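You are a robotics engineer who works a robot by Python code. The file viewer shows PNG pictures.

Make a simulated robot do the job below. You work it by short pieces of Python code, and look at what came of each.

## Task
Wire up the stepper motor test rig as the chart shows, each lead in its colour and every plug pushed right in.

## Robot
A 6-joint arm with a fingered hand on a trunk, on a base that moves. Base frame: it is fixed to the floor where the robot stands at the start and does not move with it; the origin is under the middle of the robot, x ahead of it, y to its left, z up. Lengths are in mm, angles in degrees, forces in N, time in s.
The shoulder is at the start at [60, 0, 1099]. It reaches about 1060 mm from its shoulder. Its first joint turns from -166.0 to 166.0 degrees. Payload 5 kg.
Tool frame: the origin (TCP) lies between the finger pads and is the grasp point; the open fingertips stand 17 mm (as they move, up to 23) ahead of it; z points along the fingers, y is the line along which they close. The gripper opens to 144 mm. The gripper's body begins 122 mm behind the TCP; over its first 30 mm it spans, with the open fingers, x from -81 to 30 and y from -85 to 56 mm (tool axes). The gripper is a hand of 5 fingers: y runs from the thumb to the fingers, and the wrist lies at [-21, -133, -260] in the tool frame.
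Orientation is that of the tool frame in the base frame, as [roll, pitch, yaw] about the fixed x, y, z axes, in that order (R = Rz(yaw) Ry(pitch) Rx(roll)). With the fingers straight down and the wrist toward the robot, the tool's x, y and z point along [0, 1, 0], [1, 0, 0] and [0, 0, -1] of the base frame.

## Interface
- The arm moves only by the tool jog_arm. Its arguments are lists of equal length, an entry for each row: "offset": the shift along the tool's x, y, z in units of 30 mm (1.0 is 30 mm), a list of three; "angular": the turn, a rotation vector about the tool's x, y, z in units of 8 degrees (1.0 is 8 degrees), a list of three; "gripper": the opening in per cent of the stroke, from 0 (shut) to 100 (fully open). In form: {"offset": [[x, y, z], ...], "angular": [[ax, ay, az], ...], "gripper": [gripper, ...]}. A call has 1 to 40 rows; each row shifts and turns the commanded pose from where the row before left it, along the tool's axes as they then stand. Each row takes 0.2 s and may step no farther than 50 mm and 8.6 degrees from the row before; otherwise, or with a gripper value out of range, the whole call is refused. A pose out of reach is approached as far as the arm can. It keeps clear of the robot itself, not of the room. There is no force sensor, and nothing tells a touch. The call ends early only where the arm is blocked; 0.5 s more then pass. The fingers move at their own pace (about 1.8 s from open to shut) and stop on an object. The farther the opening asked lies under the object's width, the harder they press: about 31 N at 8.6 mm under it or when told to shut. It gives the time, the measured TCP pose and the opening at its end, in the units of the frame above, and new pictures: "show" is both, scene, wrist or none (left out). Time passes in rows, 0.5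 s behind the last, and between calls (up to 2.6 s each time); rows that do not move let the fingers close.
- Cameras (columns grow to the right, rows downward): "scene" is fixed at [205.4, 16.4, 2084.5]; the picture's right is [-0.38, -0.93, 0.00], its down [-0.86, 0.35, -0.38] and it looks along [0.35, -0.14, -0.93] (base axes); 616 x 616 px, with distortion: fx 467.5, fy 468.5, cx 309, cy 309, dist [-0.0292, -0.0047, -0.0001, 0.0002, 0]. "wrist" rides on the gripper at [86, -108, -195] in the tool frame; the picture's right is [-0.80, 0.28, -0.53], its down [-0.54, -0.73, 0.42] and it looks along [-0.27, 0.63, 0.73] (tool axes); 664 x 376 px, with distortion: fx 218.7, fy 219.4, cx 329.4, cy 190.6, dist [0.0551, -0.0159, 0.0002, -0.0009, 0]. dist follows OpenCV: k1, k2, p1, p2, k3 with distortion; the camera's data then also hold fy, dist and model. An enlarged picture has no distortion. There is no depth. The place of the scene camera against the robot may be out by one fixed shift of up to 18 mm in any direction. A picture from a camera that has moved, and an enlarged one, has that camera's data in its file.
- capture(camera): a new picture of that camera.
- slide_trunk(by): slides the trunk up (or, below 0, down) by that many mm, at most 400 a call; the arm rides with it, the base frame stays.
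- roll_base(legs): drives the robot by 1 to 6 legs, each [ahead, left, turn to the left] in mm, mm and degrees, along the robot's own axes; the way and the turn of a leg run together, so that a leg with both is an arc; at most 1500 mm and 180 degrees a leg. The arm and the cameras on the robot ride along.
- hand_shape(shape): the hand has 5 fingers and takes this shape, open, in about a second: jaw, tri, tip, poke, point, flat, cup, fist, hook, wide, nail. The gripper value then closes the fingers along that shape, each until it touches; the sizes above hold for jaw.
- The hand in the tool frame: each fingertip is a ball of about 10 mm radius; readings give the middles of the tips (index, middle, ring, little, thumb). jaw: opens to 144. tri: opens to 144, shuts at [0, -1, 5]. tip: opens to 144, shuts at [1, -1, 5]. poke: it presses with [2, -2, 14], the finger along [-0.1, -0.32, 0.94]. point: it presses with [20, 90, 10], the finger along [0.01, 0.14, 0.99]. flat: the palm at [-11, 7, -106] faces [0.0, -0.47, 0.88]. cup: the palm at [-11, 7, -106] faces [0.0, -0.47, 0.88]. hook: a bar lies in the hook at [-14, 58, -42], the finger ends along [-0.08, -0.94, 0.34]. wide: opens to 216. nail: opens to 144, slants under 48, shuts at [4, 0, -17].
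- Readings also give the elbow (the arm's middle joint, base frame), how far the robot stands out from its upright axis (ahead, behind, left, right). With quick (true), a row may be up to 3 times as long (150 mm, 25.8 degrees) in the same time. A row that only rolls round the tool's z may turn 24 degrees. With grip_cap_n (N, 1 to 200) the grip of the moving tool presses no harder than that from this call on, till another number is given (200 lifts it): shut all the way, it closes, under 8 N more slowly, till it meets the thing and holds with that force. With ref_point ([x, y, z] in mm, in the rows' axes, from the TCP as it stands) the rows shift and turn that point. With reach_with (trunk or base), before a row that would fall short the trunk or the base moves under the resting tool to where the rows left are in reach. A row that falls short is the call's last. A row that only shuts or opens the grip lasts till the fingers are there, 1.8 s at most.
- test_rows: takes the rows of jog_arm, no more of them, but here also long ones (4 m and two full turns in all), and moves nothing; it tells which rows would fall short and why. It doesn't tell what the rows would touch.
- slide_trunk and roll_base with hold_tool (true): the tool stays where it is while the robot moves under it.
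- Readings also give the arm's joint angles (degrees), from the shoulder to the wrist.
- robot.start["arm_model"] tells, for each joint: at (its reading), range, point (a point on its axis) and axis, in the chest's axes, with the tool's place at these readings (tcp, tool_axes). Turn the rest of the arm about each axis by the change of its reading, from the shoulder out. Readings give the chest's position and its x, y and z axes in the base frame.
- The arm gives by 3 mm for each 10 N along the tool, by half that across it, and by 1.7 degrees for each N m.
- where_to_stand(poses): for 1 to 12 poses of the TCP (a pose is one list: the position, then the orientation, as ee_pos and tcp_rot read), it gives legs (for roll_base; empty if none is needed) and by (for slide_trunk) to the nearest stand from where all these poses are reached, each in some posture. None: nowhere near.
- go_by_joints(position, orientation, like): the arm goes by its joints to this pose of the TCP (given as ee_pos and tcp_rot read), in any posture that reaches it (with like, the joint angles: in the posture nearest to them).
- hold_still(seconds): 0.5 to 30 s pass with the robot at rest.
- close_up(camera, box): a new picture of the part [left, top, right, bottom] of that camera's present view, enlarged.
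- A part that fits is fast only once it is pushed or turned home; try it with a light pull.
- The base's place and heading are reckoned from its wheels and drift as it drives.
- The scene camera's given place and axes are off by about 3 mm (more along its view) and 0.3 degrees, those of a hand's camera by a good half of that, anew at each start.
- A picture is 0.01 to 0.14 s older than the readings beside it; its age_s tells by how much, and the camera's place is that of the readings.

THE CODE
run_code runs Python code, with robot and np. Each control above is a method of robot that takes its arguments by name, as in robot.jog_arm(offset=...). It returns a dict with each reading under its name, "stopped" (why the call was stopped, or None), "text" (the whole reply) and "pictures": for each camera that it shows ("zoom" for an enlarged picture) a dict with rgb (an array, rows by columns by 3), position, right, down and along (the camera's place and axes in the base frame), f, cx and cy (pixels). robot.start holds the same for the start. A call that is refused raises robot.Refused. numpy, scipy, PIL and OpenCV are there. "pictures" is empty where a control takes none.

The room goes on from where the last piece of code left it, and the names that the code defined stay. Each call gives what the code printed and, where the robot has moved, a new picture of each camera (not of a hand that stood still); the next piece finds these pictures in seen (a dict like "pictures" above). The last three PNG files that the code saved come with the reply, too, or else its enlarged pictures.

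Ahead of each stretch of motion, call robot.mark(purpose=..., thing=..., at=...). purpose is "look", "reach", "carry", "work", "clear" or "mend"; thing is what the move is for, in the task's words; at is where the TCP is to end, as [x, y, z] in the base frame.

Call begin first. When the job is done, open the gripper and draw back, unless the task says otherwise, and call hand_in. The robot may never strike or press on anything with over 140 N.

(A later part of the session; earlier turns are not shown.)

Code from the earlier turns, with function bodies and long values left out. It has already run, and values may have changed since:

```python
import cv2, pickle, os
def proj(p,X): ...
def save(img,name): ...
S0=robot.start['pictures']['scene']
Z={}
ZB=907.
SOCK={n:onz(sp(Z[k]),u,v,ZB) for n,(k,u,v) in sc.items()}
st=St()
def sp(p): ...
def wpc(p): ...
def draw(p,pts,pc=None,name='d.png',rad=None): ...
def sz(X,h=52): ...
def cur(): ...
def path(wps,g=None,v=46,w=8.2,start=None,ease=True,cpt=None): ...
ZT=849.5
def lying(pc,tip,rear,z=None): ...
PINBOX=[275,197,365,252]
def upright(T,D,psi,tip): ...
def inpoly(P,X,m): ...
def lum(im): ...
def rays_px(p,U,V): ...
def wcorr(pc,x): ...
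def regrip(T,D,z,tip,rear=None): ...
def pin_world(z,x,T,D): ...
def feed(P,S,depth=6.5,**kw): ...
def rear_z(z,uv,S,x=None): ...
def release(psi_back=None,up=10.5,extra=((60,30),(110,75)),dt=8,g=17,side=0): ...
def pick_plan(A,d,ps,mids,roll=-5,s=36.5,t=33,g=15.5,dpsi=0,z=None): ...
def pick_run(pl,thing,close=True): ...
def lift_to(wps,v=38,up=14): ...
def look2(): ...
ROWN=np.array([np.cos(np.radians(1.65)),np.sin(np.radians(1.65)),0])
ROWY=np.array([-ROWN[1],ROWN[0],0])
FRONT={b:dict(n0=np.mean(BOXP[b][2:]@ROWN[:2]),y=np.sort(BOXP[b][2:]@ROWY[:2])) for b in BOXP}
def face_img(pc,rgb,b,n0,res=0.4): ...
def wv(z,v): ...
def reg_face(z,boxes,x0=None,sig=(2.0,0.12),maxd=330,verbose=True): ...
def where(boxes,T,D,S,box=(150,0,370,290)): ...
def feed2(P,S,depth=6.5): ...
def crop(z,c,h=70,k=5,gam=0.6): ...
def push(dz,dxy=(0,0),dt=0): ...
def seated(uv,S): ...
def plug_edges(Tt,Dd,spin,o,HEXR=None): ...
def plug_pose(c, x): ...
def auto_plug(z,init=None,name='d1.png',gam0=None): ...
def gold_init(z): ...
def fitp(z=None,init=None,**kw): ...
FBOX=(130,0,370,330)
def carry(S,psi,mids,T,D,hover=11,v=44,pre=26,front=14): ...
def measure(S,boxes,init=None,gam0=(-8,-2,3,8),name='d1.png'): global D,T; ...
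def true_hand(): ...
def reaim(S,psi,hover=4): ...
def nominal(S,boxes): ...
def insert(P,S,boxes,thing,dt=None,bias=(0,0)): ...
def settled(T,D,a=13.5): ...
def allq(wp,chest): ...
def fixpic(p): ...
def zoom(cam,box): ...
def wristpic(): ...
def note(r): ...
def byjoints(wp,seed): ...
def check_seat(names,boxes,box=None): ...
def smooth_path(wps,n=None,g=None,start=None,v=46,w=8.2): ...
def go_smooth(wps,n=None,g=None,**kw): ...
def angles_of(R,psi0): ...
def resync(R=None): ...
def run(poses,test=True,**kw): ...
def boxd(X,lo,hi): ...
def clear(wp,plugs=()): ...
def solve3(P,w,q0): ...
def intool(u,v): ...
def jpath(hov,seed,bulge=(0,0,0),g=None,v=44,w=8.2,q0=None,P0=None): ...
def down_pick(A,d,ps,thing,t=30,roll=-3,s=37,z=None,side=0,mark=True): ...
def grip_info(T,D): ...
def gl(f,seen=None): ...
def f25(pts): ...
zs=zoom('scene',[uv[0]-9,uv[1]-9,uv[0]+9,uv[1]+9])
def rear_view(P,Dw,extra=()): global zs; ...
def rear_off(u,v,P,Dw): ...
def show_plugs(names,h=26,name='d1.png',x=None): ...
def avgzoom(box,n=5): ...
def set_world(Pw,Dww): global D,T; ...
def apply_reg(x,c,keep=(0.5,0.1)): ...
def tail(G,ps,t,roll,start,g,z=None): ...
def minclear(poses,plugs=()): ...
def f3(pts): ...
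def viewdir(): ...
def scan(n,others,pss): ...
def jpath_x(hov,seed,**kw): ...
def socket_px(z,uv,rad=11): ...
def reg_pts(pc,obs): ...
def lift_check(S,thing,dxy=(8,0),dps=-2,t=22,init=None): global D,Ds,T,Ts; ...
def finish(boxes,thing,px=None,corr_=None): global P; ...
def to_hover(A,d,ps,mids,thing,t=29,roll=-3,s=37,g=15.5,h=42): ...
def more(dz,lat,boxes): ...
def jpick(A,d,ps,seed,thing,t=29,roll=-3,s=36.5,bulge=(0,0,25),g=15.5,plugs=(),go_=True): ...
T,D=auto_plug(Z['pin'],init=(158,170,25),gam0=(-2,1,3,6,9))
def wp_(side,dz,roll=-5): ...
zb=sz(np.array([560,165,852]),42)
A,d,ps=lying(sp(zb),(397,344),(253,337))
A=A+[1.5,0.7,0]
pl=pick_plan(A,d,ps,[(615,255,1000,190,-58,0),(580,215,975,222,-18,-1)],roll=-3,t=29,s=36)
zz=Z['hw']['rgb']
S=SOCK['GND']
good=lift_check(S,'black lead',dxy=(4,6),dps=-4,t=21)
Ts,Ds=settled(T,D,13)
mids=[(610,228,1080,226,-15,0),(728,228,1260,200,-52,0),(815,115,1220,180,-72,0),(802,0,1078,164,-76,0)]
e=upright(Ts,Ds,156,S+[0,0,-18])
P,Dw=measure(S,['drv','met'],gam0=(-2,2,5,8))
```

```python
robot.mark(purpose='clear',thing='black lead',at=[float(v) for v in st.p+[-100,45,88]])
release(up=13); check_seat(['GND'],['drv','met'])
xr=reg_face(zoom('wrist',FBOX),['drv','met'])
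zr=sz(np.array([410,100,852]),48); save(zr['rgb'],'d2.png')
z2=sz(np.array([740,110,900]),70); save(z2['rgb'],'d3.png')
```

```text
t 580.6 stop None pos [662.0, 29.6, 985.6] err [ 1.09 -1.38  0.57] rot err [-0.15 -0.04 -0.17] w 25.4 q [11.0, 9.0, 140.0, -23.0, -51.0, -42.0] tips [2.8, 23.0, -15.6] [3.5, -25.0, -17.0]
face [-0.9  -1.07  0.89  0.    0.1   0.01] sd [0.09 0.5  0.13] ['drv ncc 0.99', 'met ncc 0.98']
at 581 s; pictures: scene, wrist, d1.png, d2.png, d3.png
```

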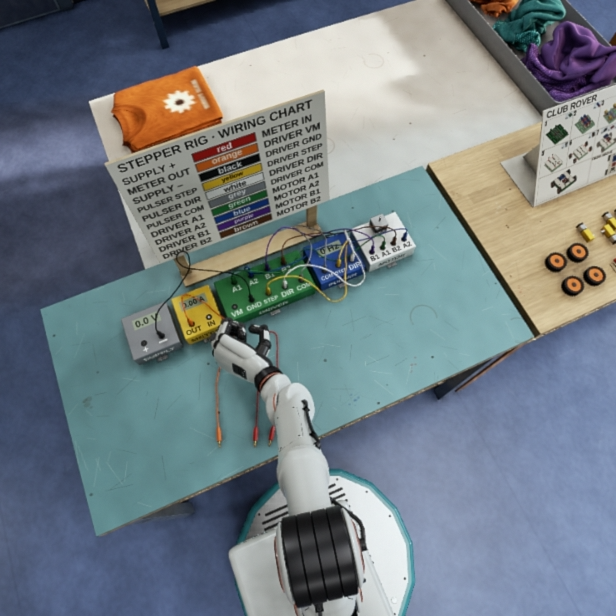

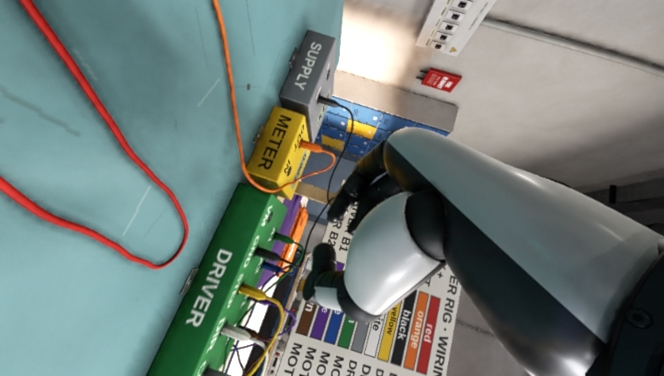

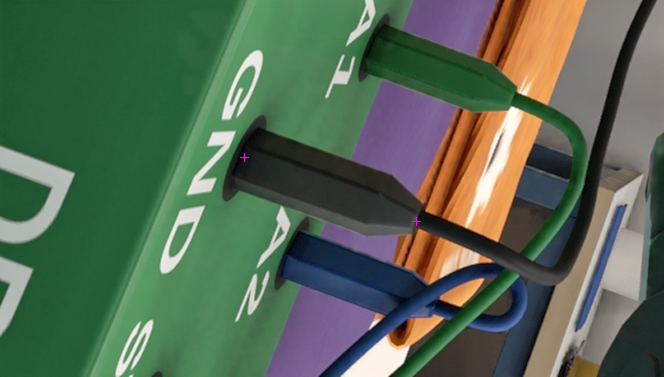

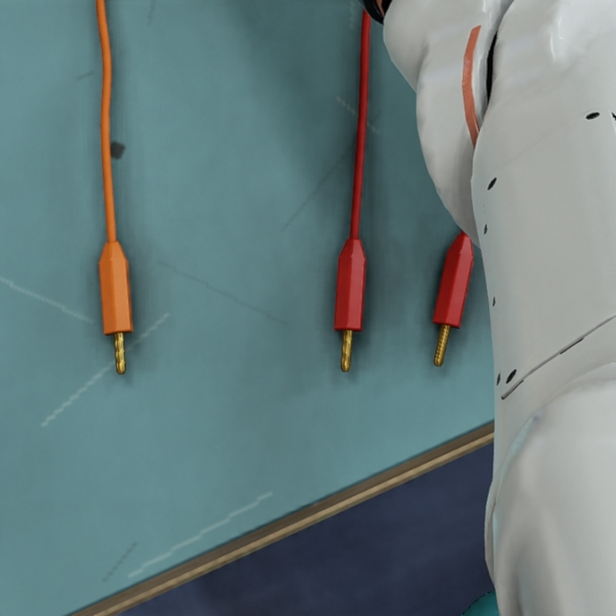

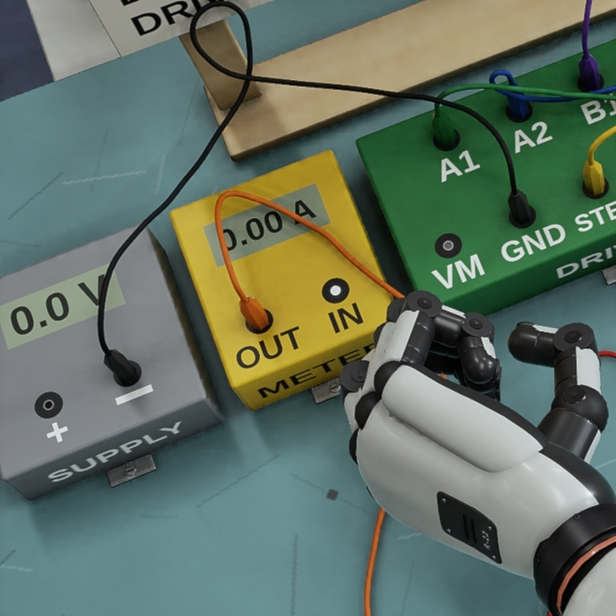

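```python
A,d,ps=lying(sp(zr),(438,365),(465,234)); LR=lying(sp(zr),(346,371),(355,239)); LO=lying(sp(zr),(122,373),(112,241)); A=A+[0.5,1.5,0]
pl=pick_plan(A,d,ps,[(590,25,990,168,-48,0),(490,28,965,165,-10,-2)],roll=-5,t=29,s=36.5); assert pl
print(minclear(pl[0][:-6],('GND','MOUT')))
pick_run(pl,'red lead'); zz=Z['hw']['rgb']; save((255*(zz/255.)**0.7).astype(np.uint8),'d2.png')
S=SOCK['MIN']; good=lift_check(S,'red lead',dxy=(8,0),dps=4,t=22,init=(162,180,23)); print(good)
```

```text
tip [368.9   60.46 854.5 ] psi 147.4 len 52.2
tip [380.7  95.3 854.5] psi 156.2 len 51.7
tip [413.96 178.38 854.5 ] psi 166.3 len 52.3
margin 7.7 rows 14 (1, 1) q end [  29.   23.  124. -109.  -82.   94.]
rows 19 ok True maxerr 0.0 min [  13.    1.  124. -114.  -82.  -33.] max [ 29.  28. 139. -35. -49.  94.] end [  29.   28.  124. -109.  -78.   89.] sing 76 maxstep 19
{}
t 586.4 stop None pos [400.0, 60.8, 848.3] err [ 0.5  -1.11  2.74] rot err [-0.1  -0.15 -0.36] w 0.4 q [29.0, 27.0, 124.0, -109.0, -78.0, 89.0] tips [5.3, 8.9, -15.3] [2.7, -14.5, -18.4]
rows 4 ok True maxerr 0.0 min [  26.   17.  124. -112.  -79.   90.] max [  29.   27.  126. -109.  -78.   92.] end [  26.   17.  126. -112.  -78.   92.] sing 137 maxstep 4
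t 587.8 stop None pos [407.9, 60.2, 896.0] err [-0.89 -0.12  0.98] rot err [-0.36 -0.23 -0.03] w 0.4 q [26.0, 17.0, 126.0, -112.0, -78.0, 92.0] tips [5.3, 8.9, -15.3] [2.7, -14.5, -18.4]
plug fit px [160.49 181.83  22.52   1.43  -2.25] others [(np.float64(1.96), np.float64(1.4)), (np.float64(1.96), np.float64(1.4)), (np.float64(1.96), np.float64(1.9)), (np.float64(1.94), np.float64(1.8)), (np.float64(1.93), np.float64(3.1))] 
 T [35.37 -0.3   2.47] a 17.4 b -0.2 grip at 35.8
axis at x=2: [ 2.   -0.15 -7.98] a 17.4 b -0.2 L 35.8
True
at 588 s; pictures: scene, wrist, d2.png, d1.png
```

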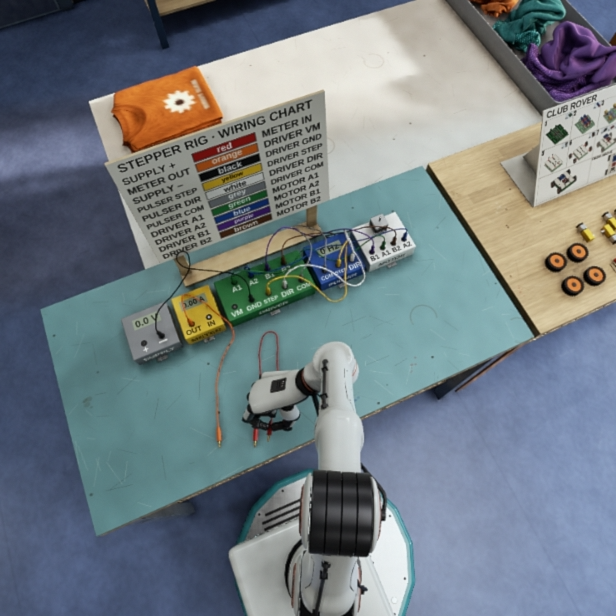

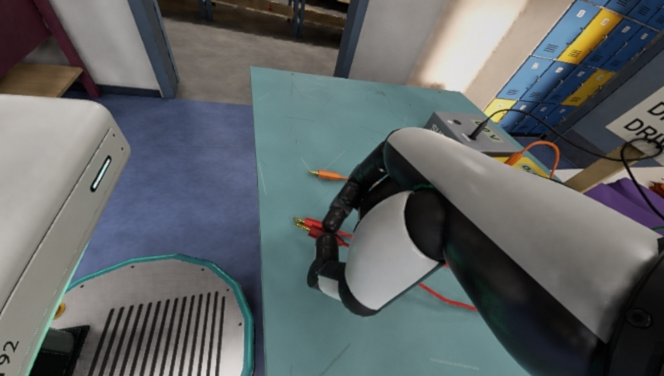

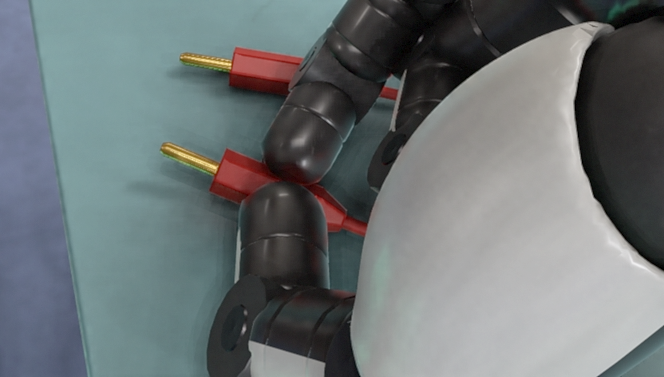

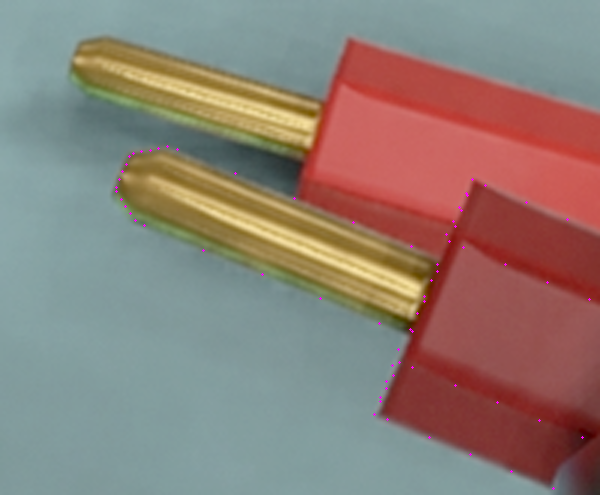

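```python
Ts,Ds=settled(T,D,13); e=upright(Ts,Ds,202,S+[0,0,-18]); print(clear(e,('MOUT','GND','A1')))
carry(S,202,[(520,35,1010),(650,55,1045)],Ts,Ds,hover=10,pre=38,front=8)
P,Dw=measure(S,['met','drv','sup'],gam0=(-2,2,5,8)); grip_info(T,D); save(Z['pin']['rgb'],'d3.png'); rear_view(P,Dw)
```

```text
{'met': (6, 1), 'drv': (8, 5), 'table': (10, 21), 'MOUT': (13, 1)}
margin 21.6 rows 15 (1, 1) q end [ 19.  37. 104. -61. -89. -16.]
rows 20 ok True maxerr 0.0 min [  18.    4.  102. -114.  -89.  -20.] max [ 25.  42. 125. -60. -67.  90.] end [ 18.  42. 102. -60. -89. -20.] sing 113 maxstep 10
t 592.3 stop None pos [753.9, 115.5, 945.4] err [-0.43 -1.08  0.09] rot err [-0.1   0.07 -0.19] w 0.3 q [18.0, 42.0, 102.0, -60.0, -89.0, -20.0] tips [5.3, 8.9, -15.3] [2.7, -14.5, -18.4]
face [0.96 0.95 0.48 0.06 0.07 0.36] sd [0.08 0.14 0.21] ['met ncc 0.74', 'drv ncc 0.30', 'sup ncc 0.87']
init [  0.92 166.   180.    24.  ]
plug fit px [160.52 180.97  22.52   2.35  -2.06] others [(np.float64(3.5), np.float64(2.4)), (np.float64(3.5), np.float64(2.3)), (np.float64(3.5), np.float64(2.4)), (np.float64(3.5), np.float64(2.3)), (np.float64(3.5), np.float64(2.3))] 
 T [35.55 -0.45  1.94] a 16.6 b -0.7 grip at 35.7
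tip - socket [ 4.29  0.62 11.86] dir [ 0.06  0.01 -1.  ] hand-cmd [ 1.64 -1.68  0.72]
axis at x=2: [ 2.   -0.05 -8.03] a 16.6 b -0.7 L 35.7
rear predicted px [[307.4 303.6]]
at 592 s; pictures: scene, wrist, d1.png, d3.png, d2.png
```

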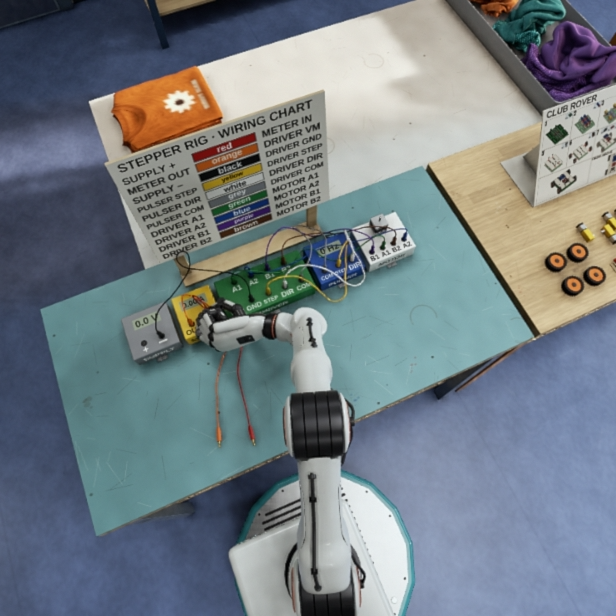

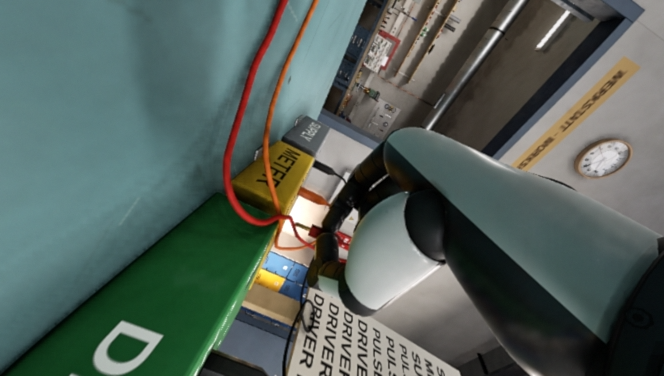

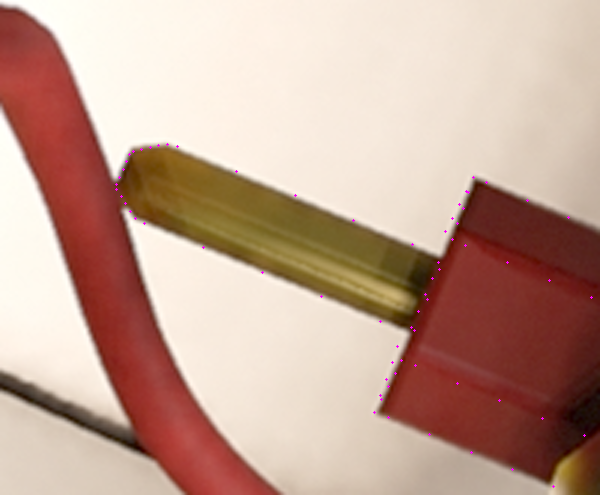

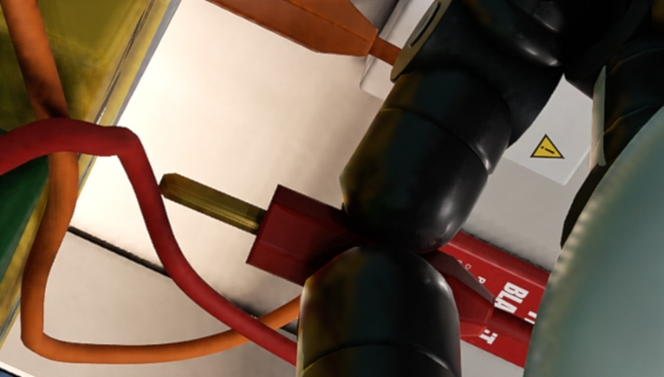

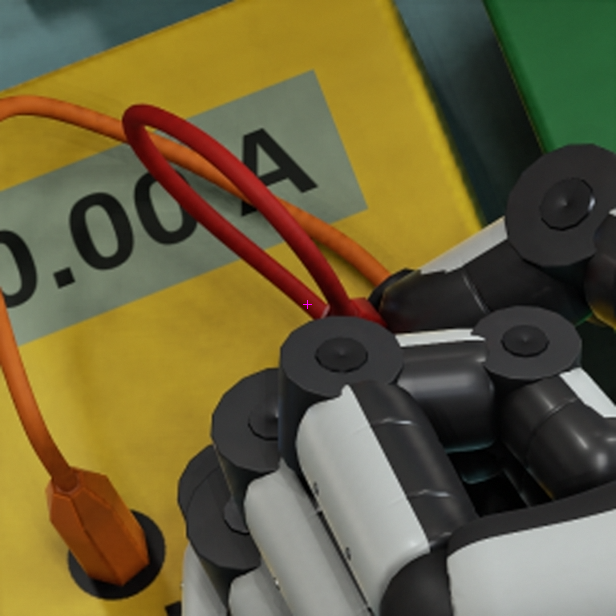

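```python
rear_off(326,315,P,Dw); print('view',viewdir())
xa=reg_face(zoom('wrist',(200,90,340,230)),['met','sup'],x0=[-1.3,-1.8,0.7,0,0.1,0],sig=(1.5,0.1))
for x_ in (st.xf,xa,np.array([-1.3,-1.8,0.7,0.1,0.15,0])): print(pin_world(Z['pin'],x_,T,D)[0]-S)
Z['m1']=show_plugs(['MOUT','S-'],name='d1.png',h=32,x=xa); print(proj(wcorr(wpc(Z['m1']),st.xf),[SOCK[n]+[0,0,k] for n in ('MOUT','S-') for k in (0,18,36)]).round(1))
```

```text
rear seen - fit [-3.19 -2.29  0.  ]
view [0.64 0.77 0.  ]
face [-1.2  -1.87  0.9   0.04  0.12  0.18] sd [0.05 0.14 0.21] ['met ncc 0.85', 'sup ncc 0.98']
[ 4.29  0.62 11.86]
[ 2.66 -2.65 12.1 ]
[ 3.12 -3.06 12.01]
['MOUT', 'S-'] [[216.6, 231.7], [296.0, 269.6], [374.3, 306.9], [303.1, 71.1], [365.0, 101.7], [426.3, 131.9]]
[[216.1 234.2]
 [296.5 272.6]
 [375.9 310.4]
 [303.2  72.2]
 [365.7 103. ]
 [427.5 133.6]]
at 592 s; pictures: d1.png
```

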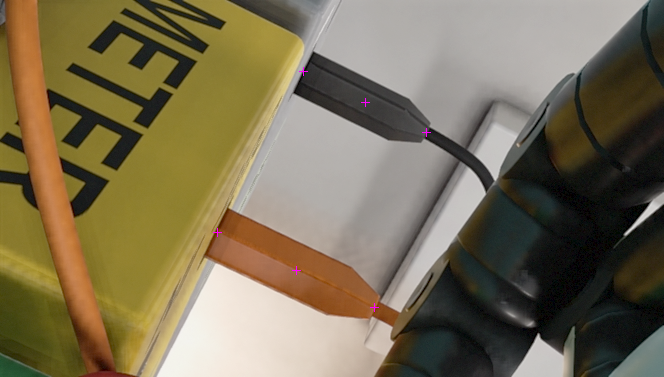

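```python
zw_=zoom('wrist',(40,90,350,376)); 
for x0_ in ([-1.3,-1.8,0.7,0,0.1,0],[1,1,0.5,0,0,0]):
    xb=reg_face(zw_,['met','sup','drv'],x0=x0_,sig=(3,0.1)); print(pin_world(Z['pin'],xb,T,D)[0]-S)
b=FRONT['drv']; pts=[n_*ROWN+y_*ROWY+[0,0,z_] for n_,y_ in ((FRONT['drv']['n'],FRONT['drv']['y'][1]),(FRONT['met']['n'],FRONT['met']['y'][0]),(FRONT['met']['n'],FRONT['met']['y'][1])) for z_ in (ZT,ZB)]
draw(zw_,pts,wcorr(wpc(zw_),xb),'d1.png')
uv=proj(sp(S0),P-52*Dw)[0]; zs2=avg=zoom('scene',[uv[0]-5,uv[1]-5,uv[0]+7,uv[1]+7]); a=(255*(zs['rgb'][240:380,260:420]/255.)**0.55).astype(np.uint8); save(cv2.resize(a,None,fx=5,fy=5,interpolation=cv2.INTER_CUBIC),'d2.png')
```

```text
face [-1.04 -1.32  1.11  0.02  0.16  0.15] sd [0.06 0.07 0.15] ['met ncc 0.77', 'sup ncc 0.89', 'drv ncc 0.78']
[ 2.93 -2.19 12.15]
face [-0.98 -1.26  0.89  0.02  0.06  0.17] sd [0.06 0.07 0.15] ['met ncc 0.77', 'sup ncc 0.88', 'drv ncc 0.78']
[ 2.93 -2.09 12.19]
at 592 s; pictures: d1.png, d2.png
```

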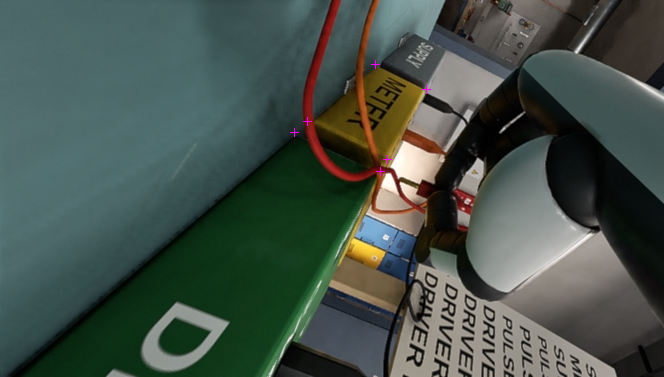

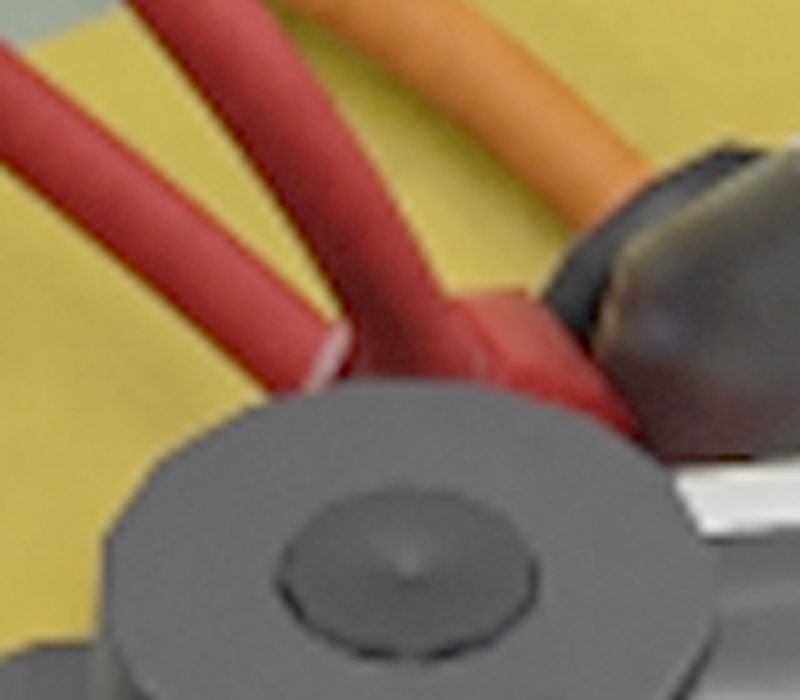

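```python
st.xf=xb; P,Dw=pin_world(Z['pin'],st.xf,T,D); o=rear_off(343,312,P,Dw); v=viewdir(); print(o@v,o@np.cross([0,0,1],v))
P=set_world(P-3.2*v,Dw); reaim(S,202,6)
Z['pin']=zoom('wrist',PINBOX); st.xf=reg_face(zoom('wrist',(40,90,350,376)),['met','sup','drv'],x0=xb,sig=(2,0.1))
T,D=fitp(init=tuple(st.fit[:3]),gam0=(-2,2,5,8),name='d1.png'); P,Dw=pin_world(Z['pin'],st.xf,T,D); print(P-S,Dw); save(Z['pin']['rgb'],'d3.png'); rear_view(P,Dw)
```

```text
rear seen - fit [-2.54 -2.48 -0.  ]
-3.527078003054269 0.3783592449915729
t 593.0 stop None pos [756.8, 119.8, 939.2] err [ 1.31 -1.83  0.69] rot err [-0.18 -0.35 -0.15] w 0.3 q [18.0, 42.0, 102.0, -63.0, -86.0, -17.0] tips [5.3, 8.9, -15.3] [2.7, -14.5, -18.4]
face [ 0.33 -1.25  1.15  0.13  0.11  0.26] sd [0.06 0.08 0.15] ['met ncc 0.77', 'sup ncc 0.91', 'drv ncc 0.73']
plug fit px [160.63 180.93  22.54   2.31   2.28] others [(np.float64(3.55), np.float64(2.3)), (np.float64(3.55), np.float64(2.3)), (np.float64(3.55), np.float64(2.3)), (np.float64(3.55), np.float64(2.3)), (np.float64(3.55), np.float64(2.3))] 
 T [35.54 -0.43  1.96] a 16.6 b -0.6 grip at 35.7
[2.61 2.15 5.43] [ 0.01  0.   -1.  ]
rear predicted px [[301.1 300.6]]
at 593 s; pictures: scene, wrist, d1.png, d3.png, d2.png
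```

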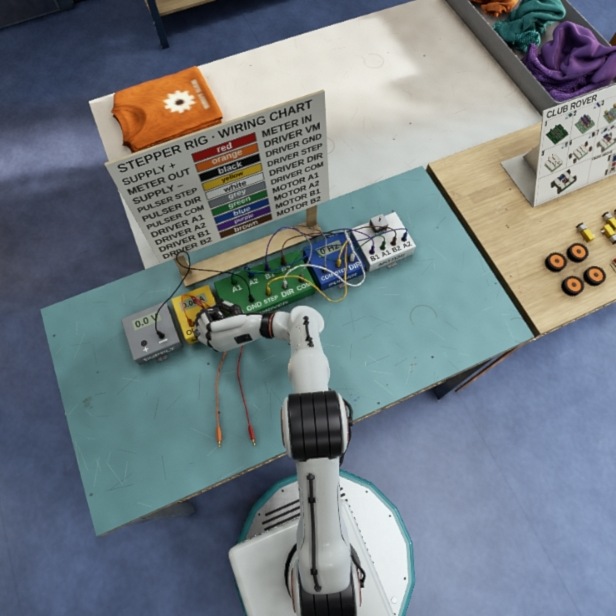

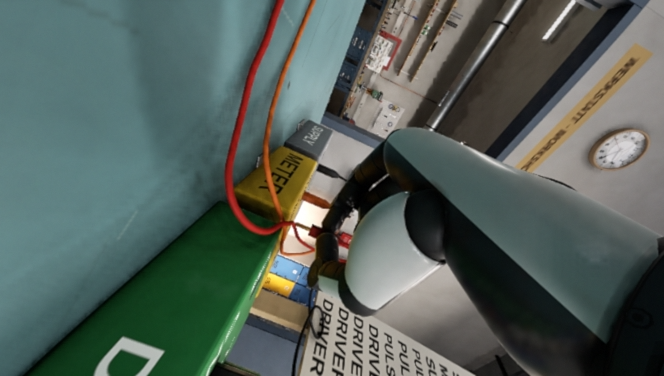

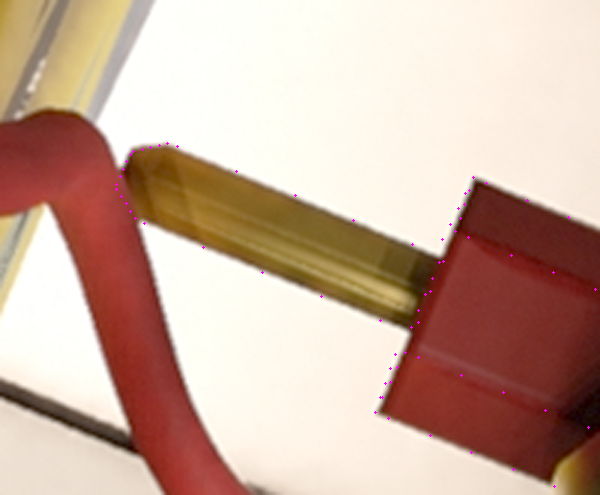

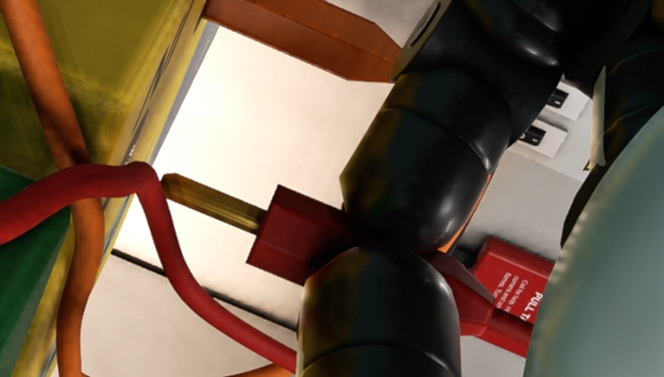

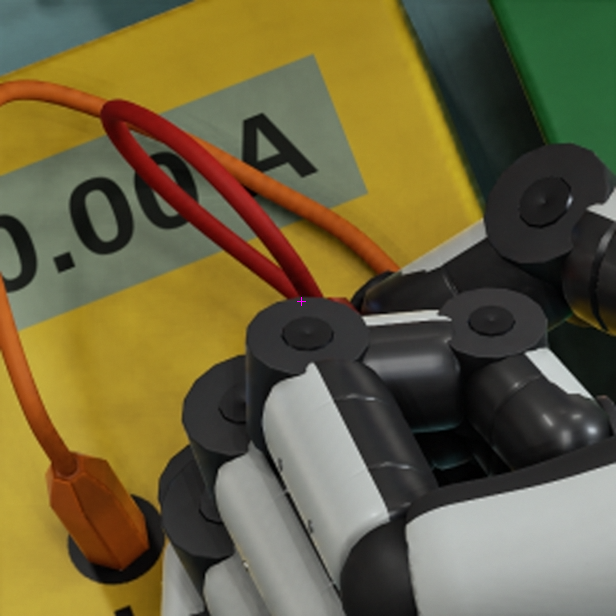

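```python
FB0=FBOX; FBOX=(40,90,350,376)
try: finish(['met','sup','drv'],'red lead',corr_=-3.0)
finally: FBOX=FB0
```

```text
[ 0.66 -0.14  5.43]
t 594.1 stop None pos [755.8, 120.3, 928.4] err [ 0.98 -1.45  1.82] rot err [-0.08 -0.31 -0.07] w 0.3 q [18.0, 43.0, 101.0, -62.0, -86.0, -18.0] tips [5.3, 8.9, -15.3] [2.7, -14.5, -18.4]
nominal tip [-0.34 -0.45 -5.26] hand-cmd [ 1.95 -3.74  1.24]
t 596.0 stop None pos [756.5, 119.3, 912.2] err [ 1.49 -2.69 11.36] rot err [-0.09 -0.53 -0.06] w 0.4 q [18.0, 45.0, 100.0, -62.0, -86.0, -20.0] tips [4.7, 9.4, -15.4] [-1.3, -12.6, -17.1]
nominal tip [  1.38   1.41 -20.64] hand-cmd [ 1.48 -2.53 12.59]
rear px if home [519. 331.] 1 mm short [525. 334.] cam z 884
True
at 596 s; pictures: scene, wrist, d1.png
```

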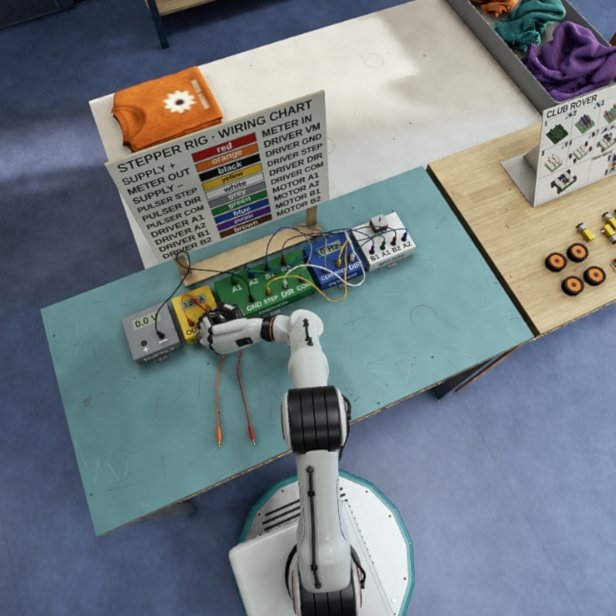

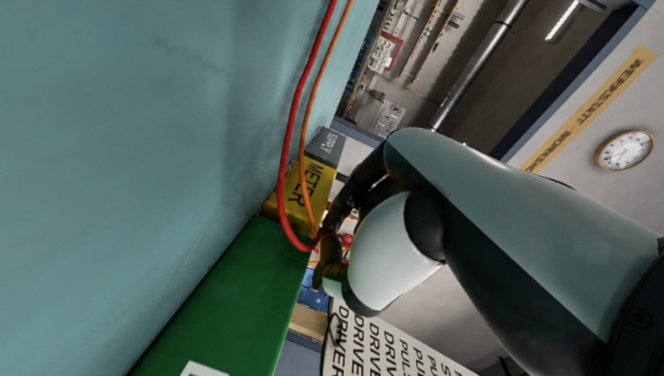

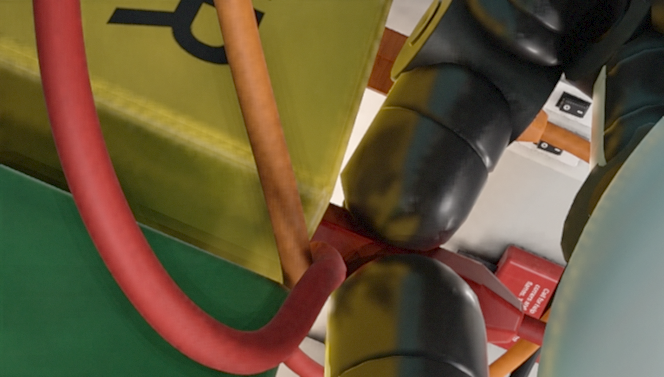

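```python
import inspect
c=cur(); print(c)
hh=np.array([np.cos(np.radians(c[3])),np.sin(np.radians(c[3])),0])
robot.mark(purpose='clear',thing='red lead',at=[float(v) for v in st.p+110*hh+[0,0,87]])
r=release(up=12.5)
check_seat(['MIN'],['met','sup'])
Z['s1']=sz(np.array([410,135,852]),60); save(Z['s1']['rgb'],'d2.png')
print(cur())
```

```text
[737.52  93.33 901.93 202.   -73.45  -0.66]
t 598.9 stop None pos [654.5, 80.2, 985.5] err [1.11 1.34 0.12] rot err [-0.4  -0.11 -0.31] w 25.6 q [24.0, 24.0, 117.0, -75.0, -86.0, -8.0] tips [3.6, 22.5, -16.0] [2.8, -23.9, -18.3]
[635.53  52.13 988.93 202.   -65.45   0.  ]
at 599 s; pictures: scene, wrist, d1.png, d2.png
```

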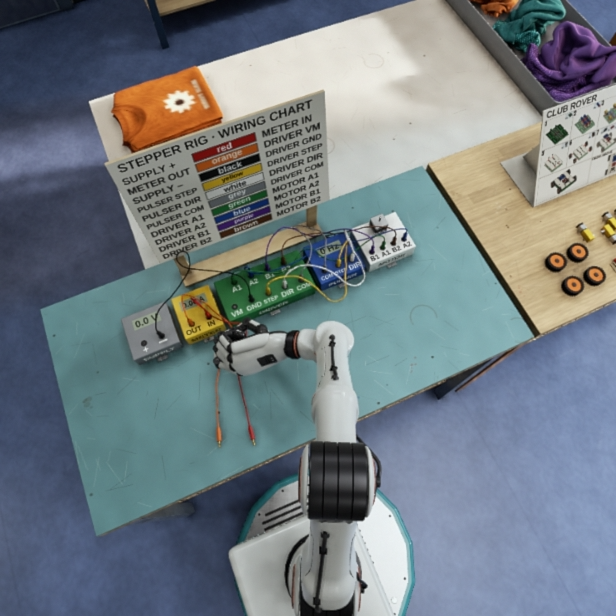

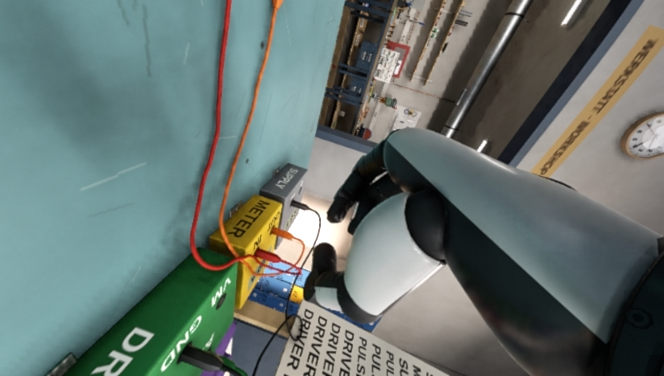

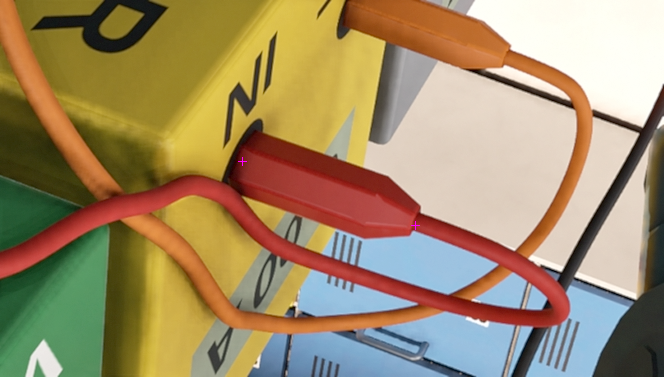

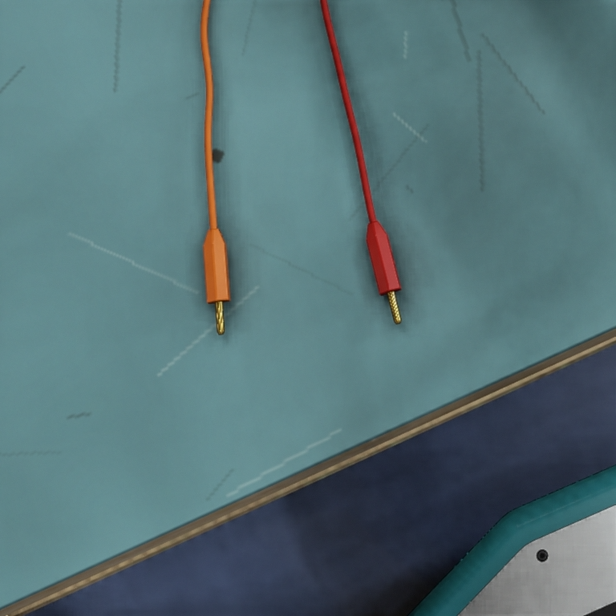

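```python
A,d,ps=lying(sp(Z['s1']),(398,323),(375,221))
A2,d2,ps2=lying(sp(Z['s1']),(221,334),(213,228))
Z['s2']=sz(A-25*d,20); save(Z['s2']['rgb'],'d1.png')
Z['s3']=sz(np.array([745,150,899]),50); save(Z['s3']['rgb'],'d2.png')
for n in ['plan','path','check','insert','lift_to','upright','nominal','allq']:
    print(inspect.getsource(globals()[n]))
```

```text
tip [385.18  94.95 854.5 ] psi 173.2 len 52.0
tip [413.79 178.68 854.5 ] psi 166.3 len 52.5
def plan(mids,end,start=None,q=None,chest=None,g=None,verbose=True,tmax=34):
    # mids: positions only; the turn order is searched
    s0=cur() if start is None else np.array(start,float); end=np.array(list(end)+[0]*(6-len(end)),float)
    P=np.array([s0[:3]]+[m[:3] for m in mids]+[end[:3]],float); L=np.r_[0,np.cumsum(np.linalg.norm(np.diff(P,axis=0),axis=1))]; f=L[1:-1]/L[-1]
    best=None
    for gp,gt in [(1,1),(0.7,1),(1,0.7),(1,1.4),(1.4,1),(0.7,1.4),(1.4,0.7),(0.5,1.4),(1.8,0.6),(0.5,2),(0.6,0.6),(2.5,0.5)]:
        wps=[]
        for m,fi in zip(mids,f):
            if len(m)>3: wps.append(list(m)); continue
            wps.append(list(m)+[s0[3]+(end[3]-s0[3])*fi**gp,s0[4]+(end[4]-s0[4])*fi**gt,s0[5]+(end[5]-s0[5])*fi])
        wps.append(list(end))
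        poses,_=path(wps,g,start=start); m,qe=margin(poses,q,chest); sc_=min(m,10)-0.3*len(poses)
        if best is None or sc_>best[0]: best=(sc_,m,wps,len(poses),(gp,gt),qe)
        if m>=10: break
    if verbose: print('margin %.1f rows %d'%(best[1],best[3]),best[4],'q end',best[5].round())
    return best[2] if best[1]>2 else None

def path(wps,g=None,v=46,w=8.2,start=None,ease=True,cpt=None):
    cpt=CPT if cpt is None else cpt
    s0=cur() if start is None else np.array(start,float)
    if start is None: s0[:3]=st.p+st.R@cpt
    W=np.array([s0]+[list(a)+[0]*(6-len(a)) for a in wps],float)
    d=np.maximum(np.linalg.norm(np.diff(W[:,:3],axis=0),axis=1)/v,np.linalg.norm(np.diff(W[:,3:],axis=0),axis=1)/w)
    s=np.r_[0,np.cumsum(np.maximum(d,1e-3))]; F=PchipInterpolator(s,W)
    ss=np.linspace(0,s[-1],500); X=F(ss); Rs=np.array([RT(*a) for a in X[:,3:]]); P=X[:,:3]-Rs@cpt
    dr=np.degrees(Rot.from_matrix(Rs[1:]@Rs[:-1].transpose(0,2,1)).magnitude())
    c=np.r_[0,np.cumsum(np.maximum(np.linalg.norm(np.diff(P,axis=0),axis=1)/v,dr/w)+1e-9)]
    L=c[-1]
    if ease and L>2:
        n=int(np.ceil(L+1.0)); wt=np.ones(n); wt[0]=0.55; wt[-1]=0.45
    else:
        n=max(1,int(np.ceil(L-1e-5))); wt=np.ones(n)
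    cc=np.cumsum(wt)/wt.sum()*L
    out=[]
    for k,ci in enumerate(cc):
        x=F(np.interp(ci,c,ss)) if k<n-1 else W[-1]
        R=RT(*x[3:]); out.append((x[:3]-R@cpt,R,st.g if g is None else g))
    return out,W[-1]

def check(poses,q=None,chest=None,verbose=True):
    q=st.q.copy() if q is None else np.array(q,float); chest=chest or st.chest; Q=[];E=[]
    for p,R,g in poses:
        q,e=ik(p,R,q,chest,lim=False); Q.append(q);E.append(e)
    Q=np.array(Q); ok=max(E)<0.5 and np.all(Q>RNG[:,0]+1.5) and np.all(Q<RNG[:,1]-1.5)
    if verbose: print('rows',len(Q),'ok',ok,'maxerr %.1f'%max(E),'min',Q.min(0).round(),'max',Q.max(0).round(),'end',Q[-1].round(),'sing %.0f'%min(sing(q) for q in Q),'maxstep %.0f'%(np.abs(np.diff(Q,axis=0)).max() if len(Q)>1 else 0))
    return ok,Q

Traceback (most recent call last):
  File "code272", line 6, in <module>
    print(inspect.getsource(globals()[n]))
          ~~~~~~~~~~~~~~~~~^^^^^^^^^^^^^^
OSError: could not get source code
at 599 s; pictures: d1.png, d2.png
```

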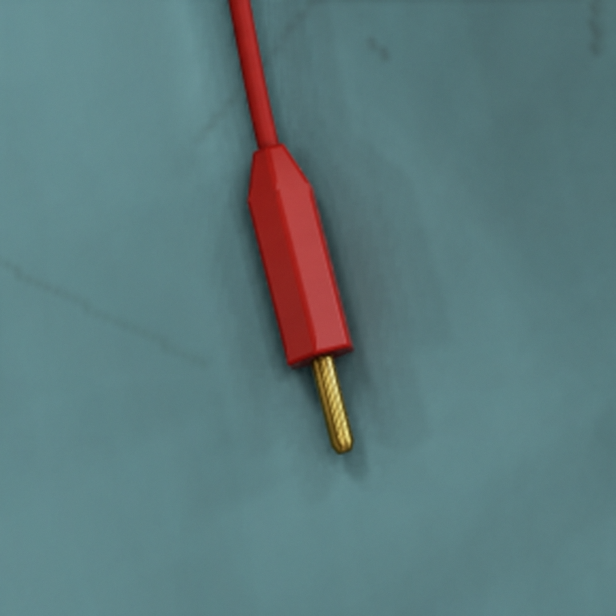

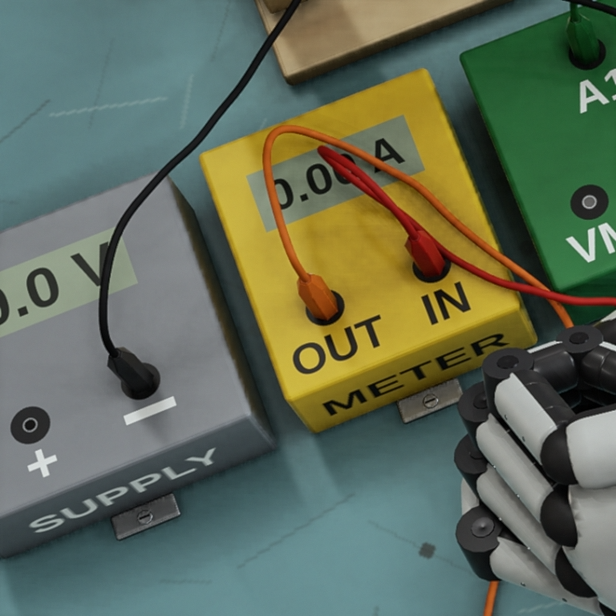

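```python
A,d,ps=lying(sp(Z['s2']),(344,453),(268,148))
for mids in ([(570,62,985,190,-42,0),(475,80,950,177,-3,-3)],[(575,62,985,195,-42,0),(480,80,955,183,-3,-3)],[(570,62,985),(475,80,950)]):
    pl=pick_plan(A,d,ps,mids,roll=-4,t=29,s=36.5)
    if pl: print(minclear(pl[0],['MIN','MOUT','S-','GND']))
```

```text
tip [384.86  95.02 854.5 ] psi 174.5 len 52.2
margin 21.2 rows 14 (1, 1) q end [  13.   30.  111. -115.  -93.   98.]
rows 19 ok True maxerr 0.0 min [  13.    6.  111. -116.  -93.   -5.] max [ 24.  34. 126. -77. -66.  98.] end [  13.   34.  111. -116.  -88.   93.] sing 116 maxstep 11
{'table': (1, 4)}
margin 20.8 rows 13 (1, 1) q end [  13.   30.  111. -115.  -93.   98.]
rows 18 ok True maxerr 0.0 min [  13.    9.  111. -116.  -93.   -4.] max [ 24.  34. 122. -78. -71.  98.] end [  13.   34.  111. -116.  -88.   93.] sing 121 maxstep 11
{'table': (1, 4)}
margin 20.9 rows 13 (1, 1) q end [  13.   30.  111. -115.  -93.   98.]
rows 18 ok True maxerr 0.0 min [  13.   10.  111. -116.  -93.   -4.] max [ 24.  34. 121. -78. -73.  98.] end [  13.   34.  111. -116.  -88.   93.] sing 122 maxstep 11
{'table': (1, 4)}
at 599 s; pictures: none, as the robot has not moved
```

```python
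r=pick_run(pl,'red lead')
save(Z['hw']['rgb'],'d1.png')
```

```text
t 604.2 stop None pos [419.3, 109.9, 846.1] err [1.36 0.54 0.58] rot err [ 0.02 -0.02  0.16] w 2.6 q [13.0, 34.0, 111.0, -116.0, -88.0, 93.0] tips [4.4, 9.4, -15.9] [3.1, -14.9, -18.9]
at 604 s; pictures: scene, wrist, d1.png
```

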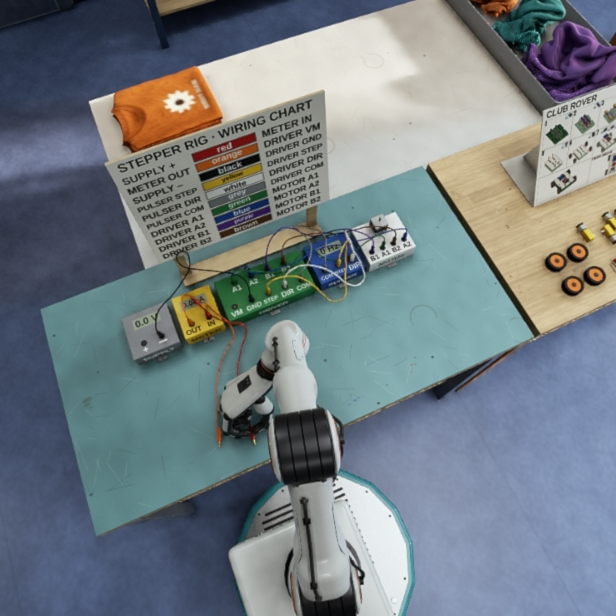

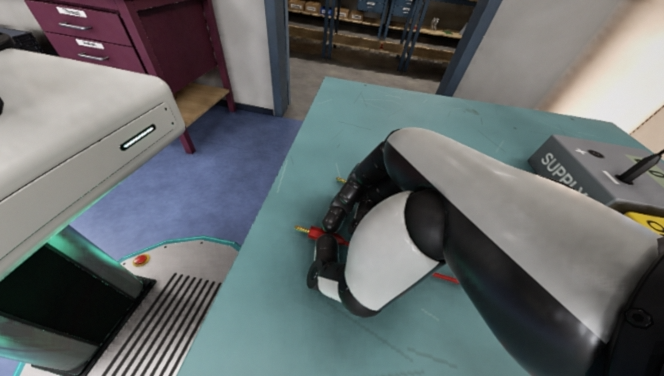

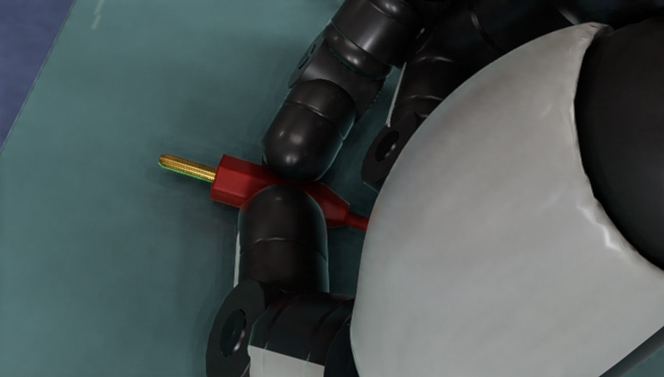

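```python
S=SOCK['S+']
print(lift_check(S,'red lead',dxy=(10,3),dps=-3,init=(162,165,14)))
Z['s1']=sz(np.array([640,130,870]),75); save(Z['s1']['rgb'],'d2.png')
```

```text
rows 4 ok True maxerr 0.0 min [  13.   23.  111. -116.  -90.   94.] max [  13.   34.  116. -116.  -85.   95.] end [  13.   23.  116. -116.  -85.   94.] sing 129 maxstep 5
t 605.5 stop None pos [427.7, 111.7, 893.8] err [-2.37 -0.29 -1.21] rot err [-0.03 -0.28 -0.19] w 2.2 q [13.0, 23.0, 116.0, -116.0, -85.0, 93.0] tips [4.4, 9.4, -15.9] [3.1, -14.9, -18.9]
plug fit px [165.48 166.92  19.86   2.43  -7.48] others [(np.float64(0.81), np.float64(2.4)), (np.float64(0.81), np.float64(2.7)), (np.float64(0.81), np.float64(2.7)), (np.float64(0.81), np.float64(2.5)), (np.float64(0.81), np.float64(2.4))] 
 T [36.02  1.41  0.97] a 17.7 b -3.1 grip at 35.9
axis at x=2: [ 2.    3.32 -9.9 ] a 17.7 b -3.1 L 35.9
True
at 605 s; pictures: scene, wrist, d1.png, d2.png
```

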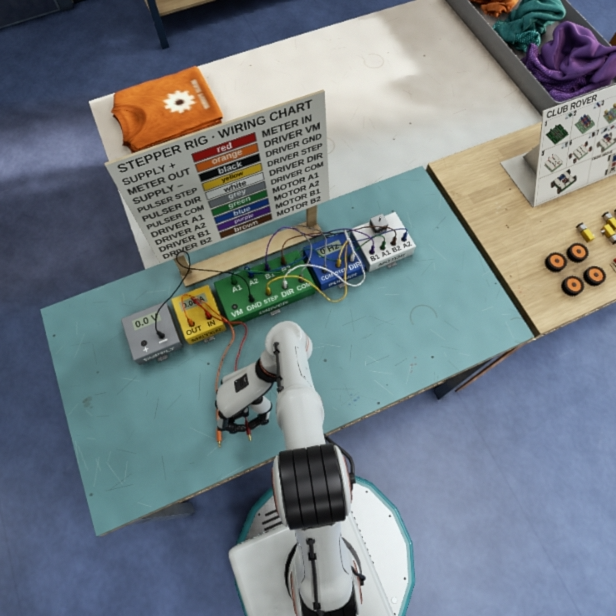

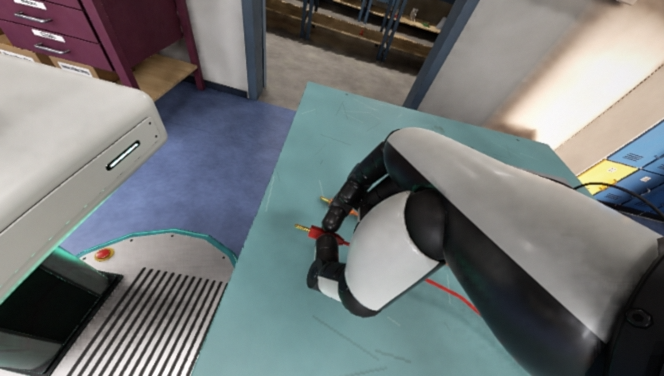

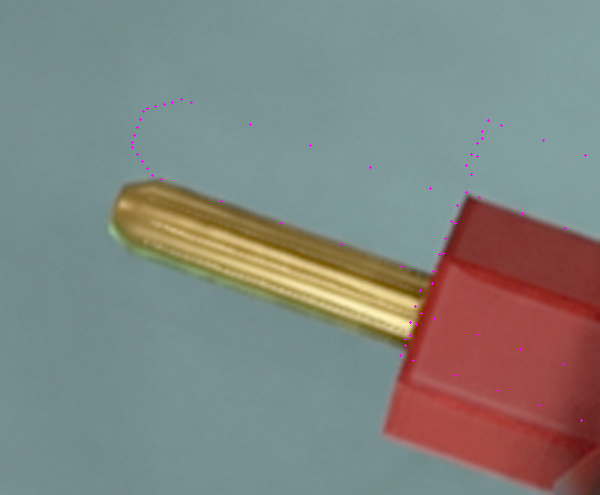

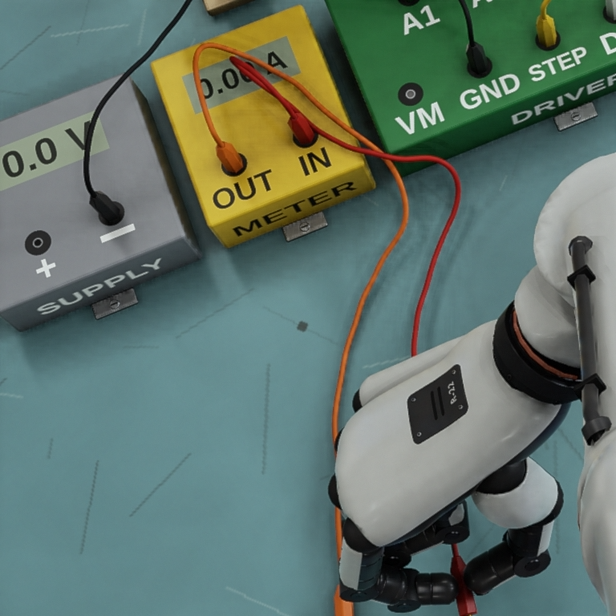

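```python
T,D=fitp(gam0=(-3,2,6),name='d1.png'); grip_info(T,D)
save(Z['pin']['rgb'],'d2.png')
```

```text
init [  0.95 161.   194.    18.  ]
plug fit px [157.69 193.06  19.31   0.    -7.38] others [(np.float64(2.09), np.float64(0.0)), (np.float64(2.08), np.float64(-1.4)), (np.float64(2.08), np.float64(-1.5)), (np.float64(2.08), np.float64(-1.4)), (np.float64(2.07), np.float64(3.1))] 
 T [34.67 -1.35  3.88] a 20.2 b -2.3 grip at 36.1
axis at x=2: [ 2.    0.06 -8.11] a 20.2 b -2.3 L 36.1
at 605 s; pictures: d1.png, d2.png
```

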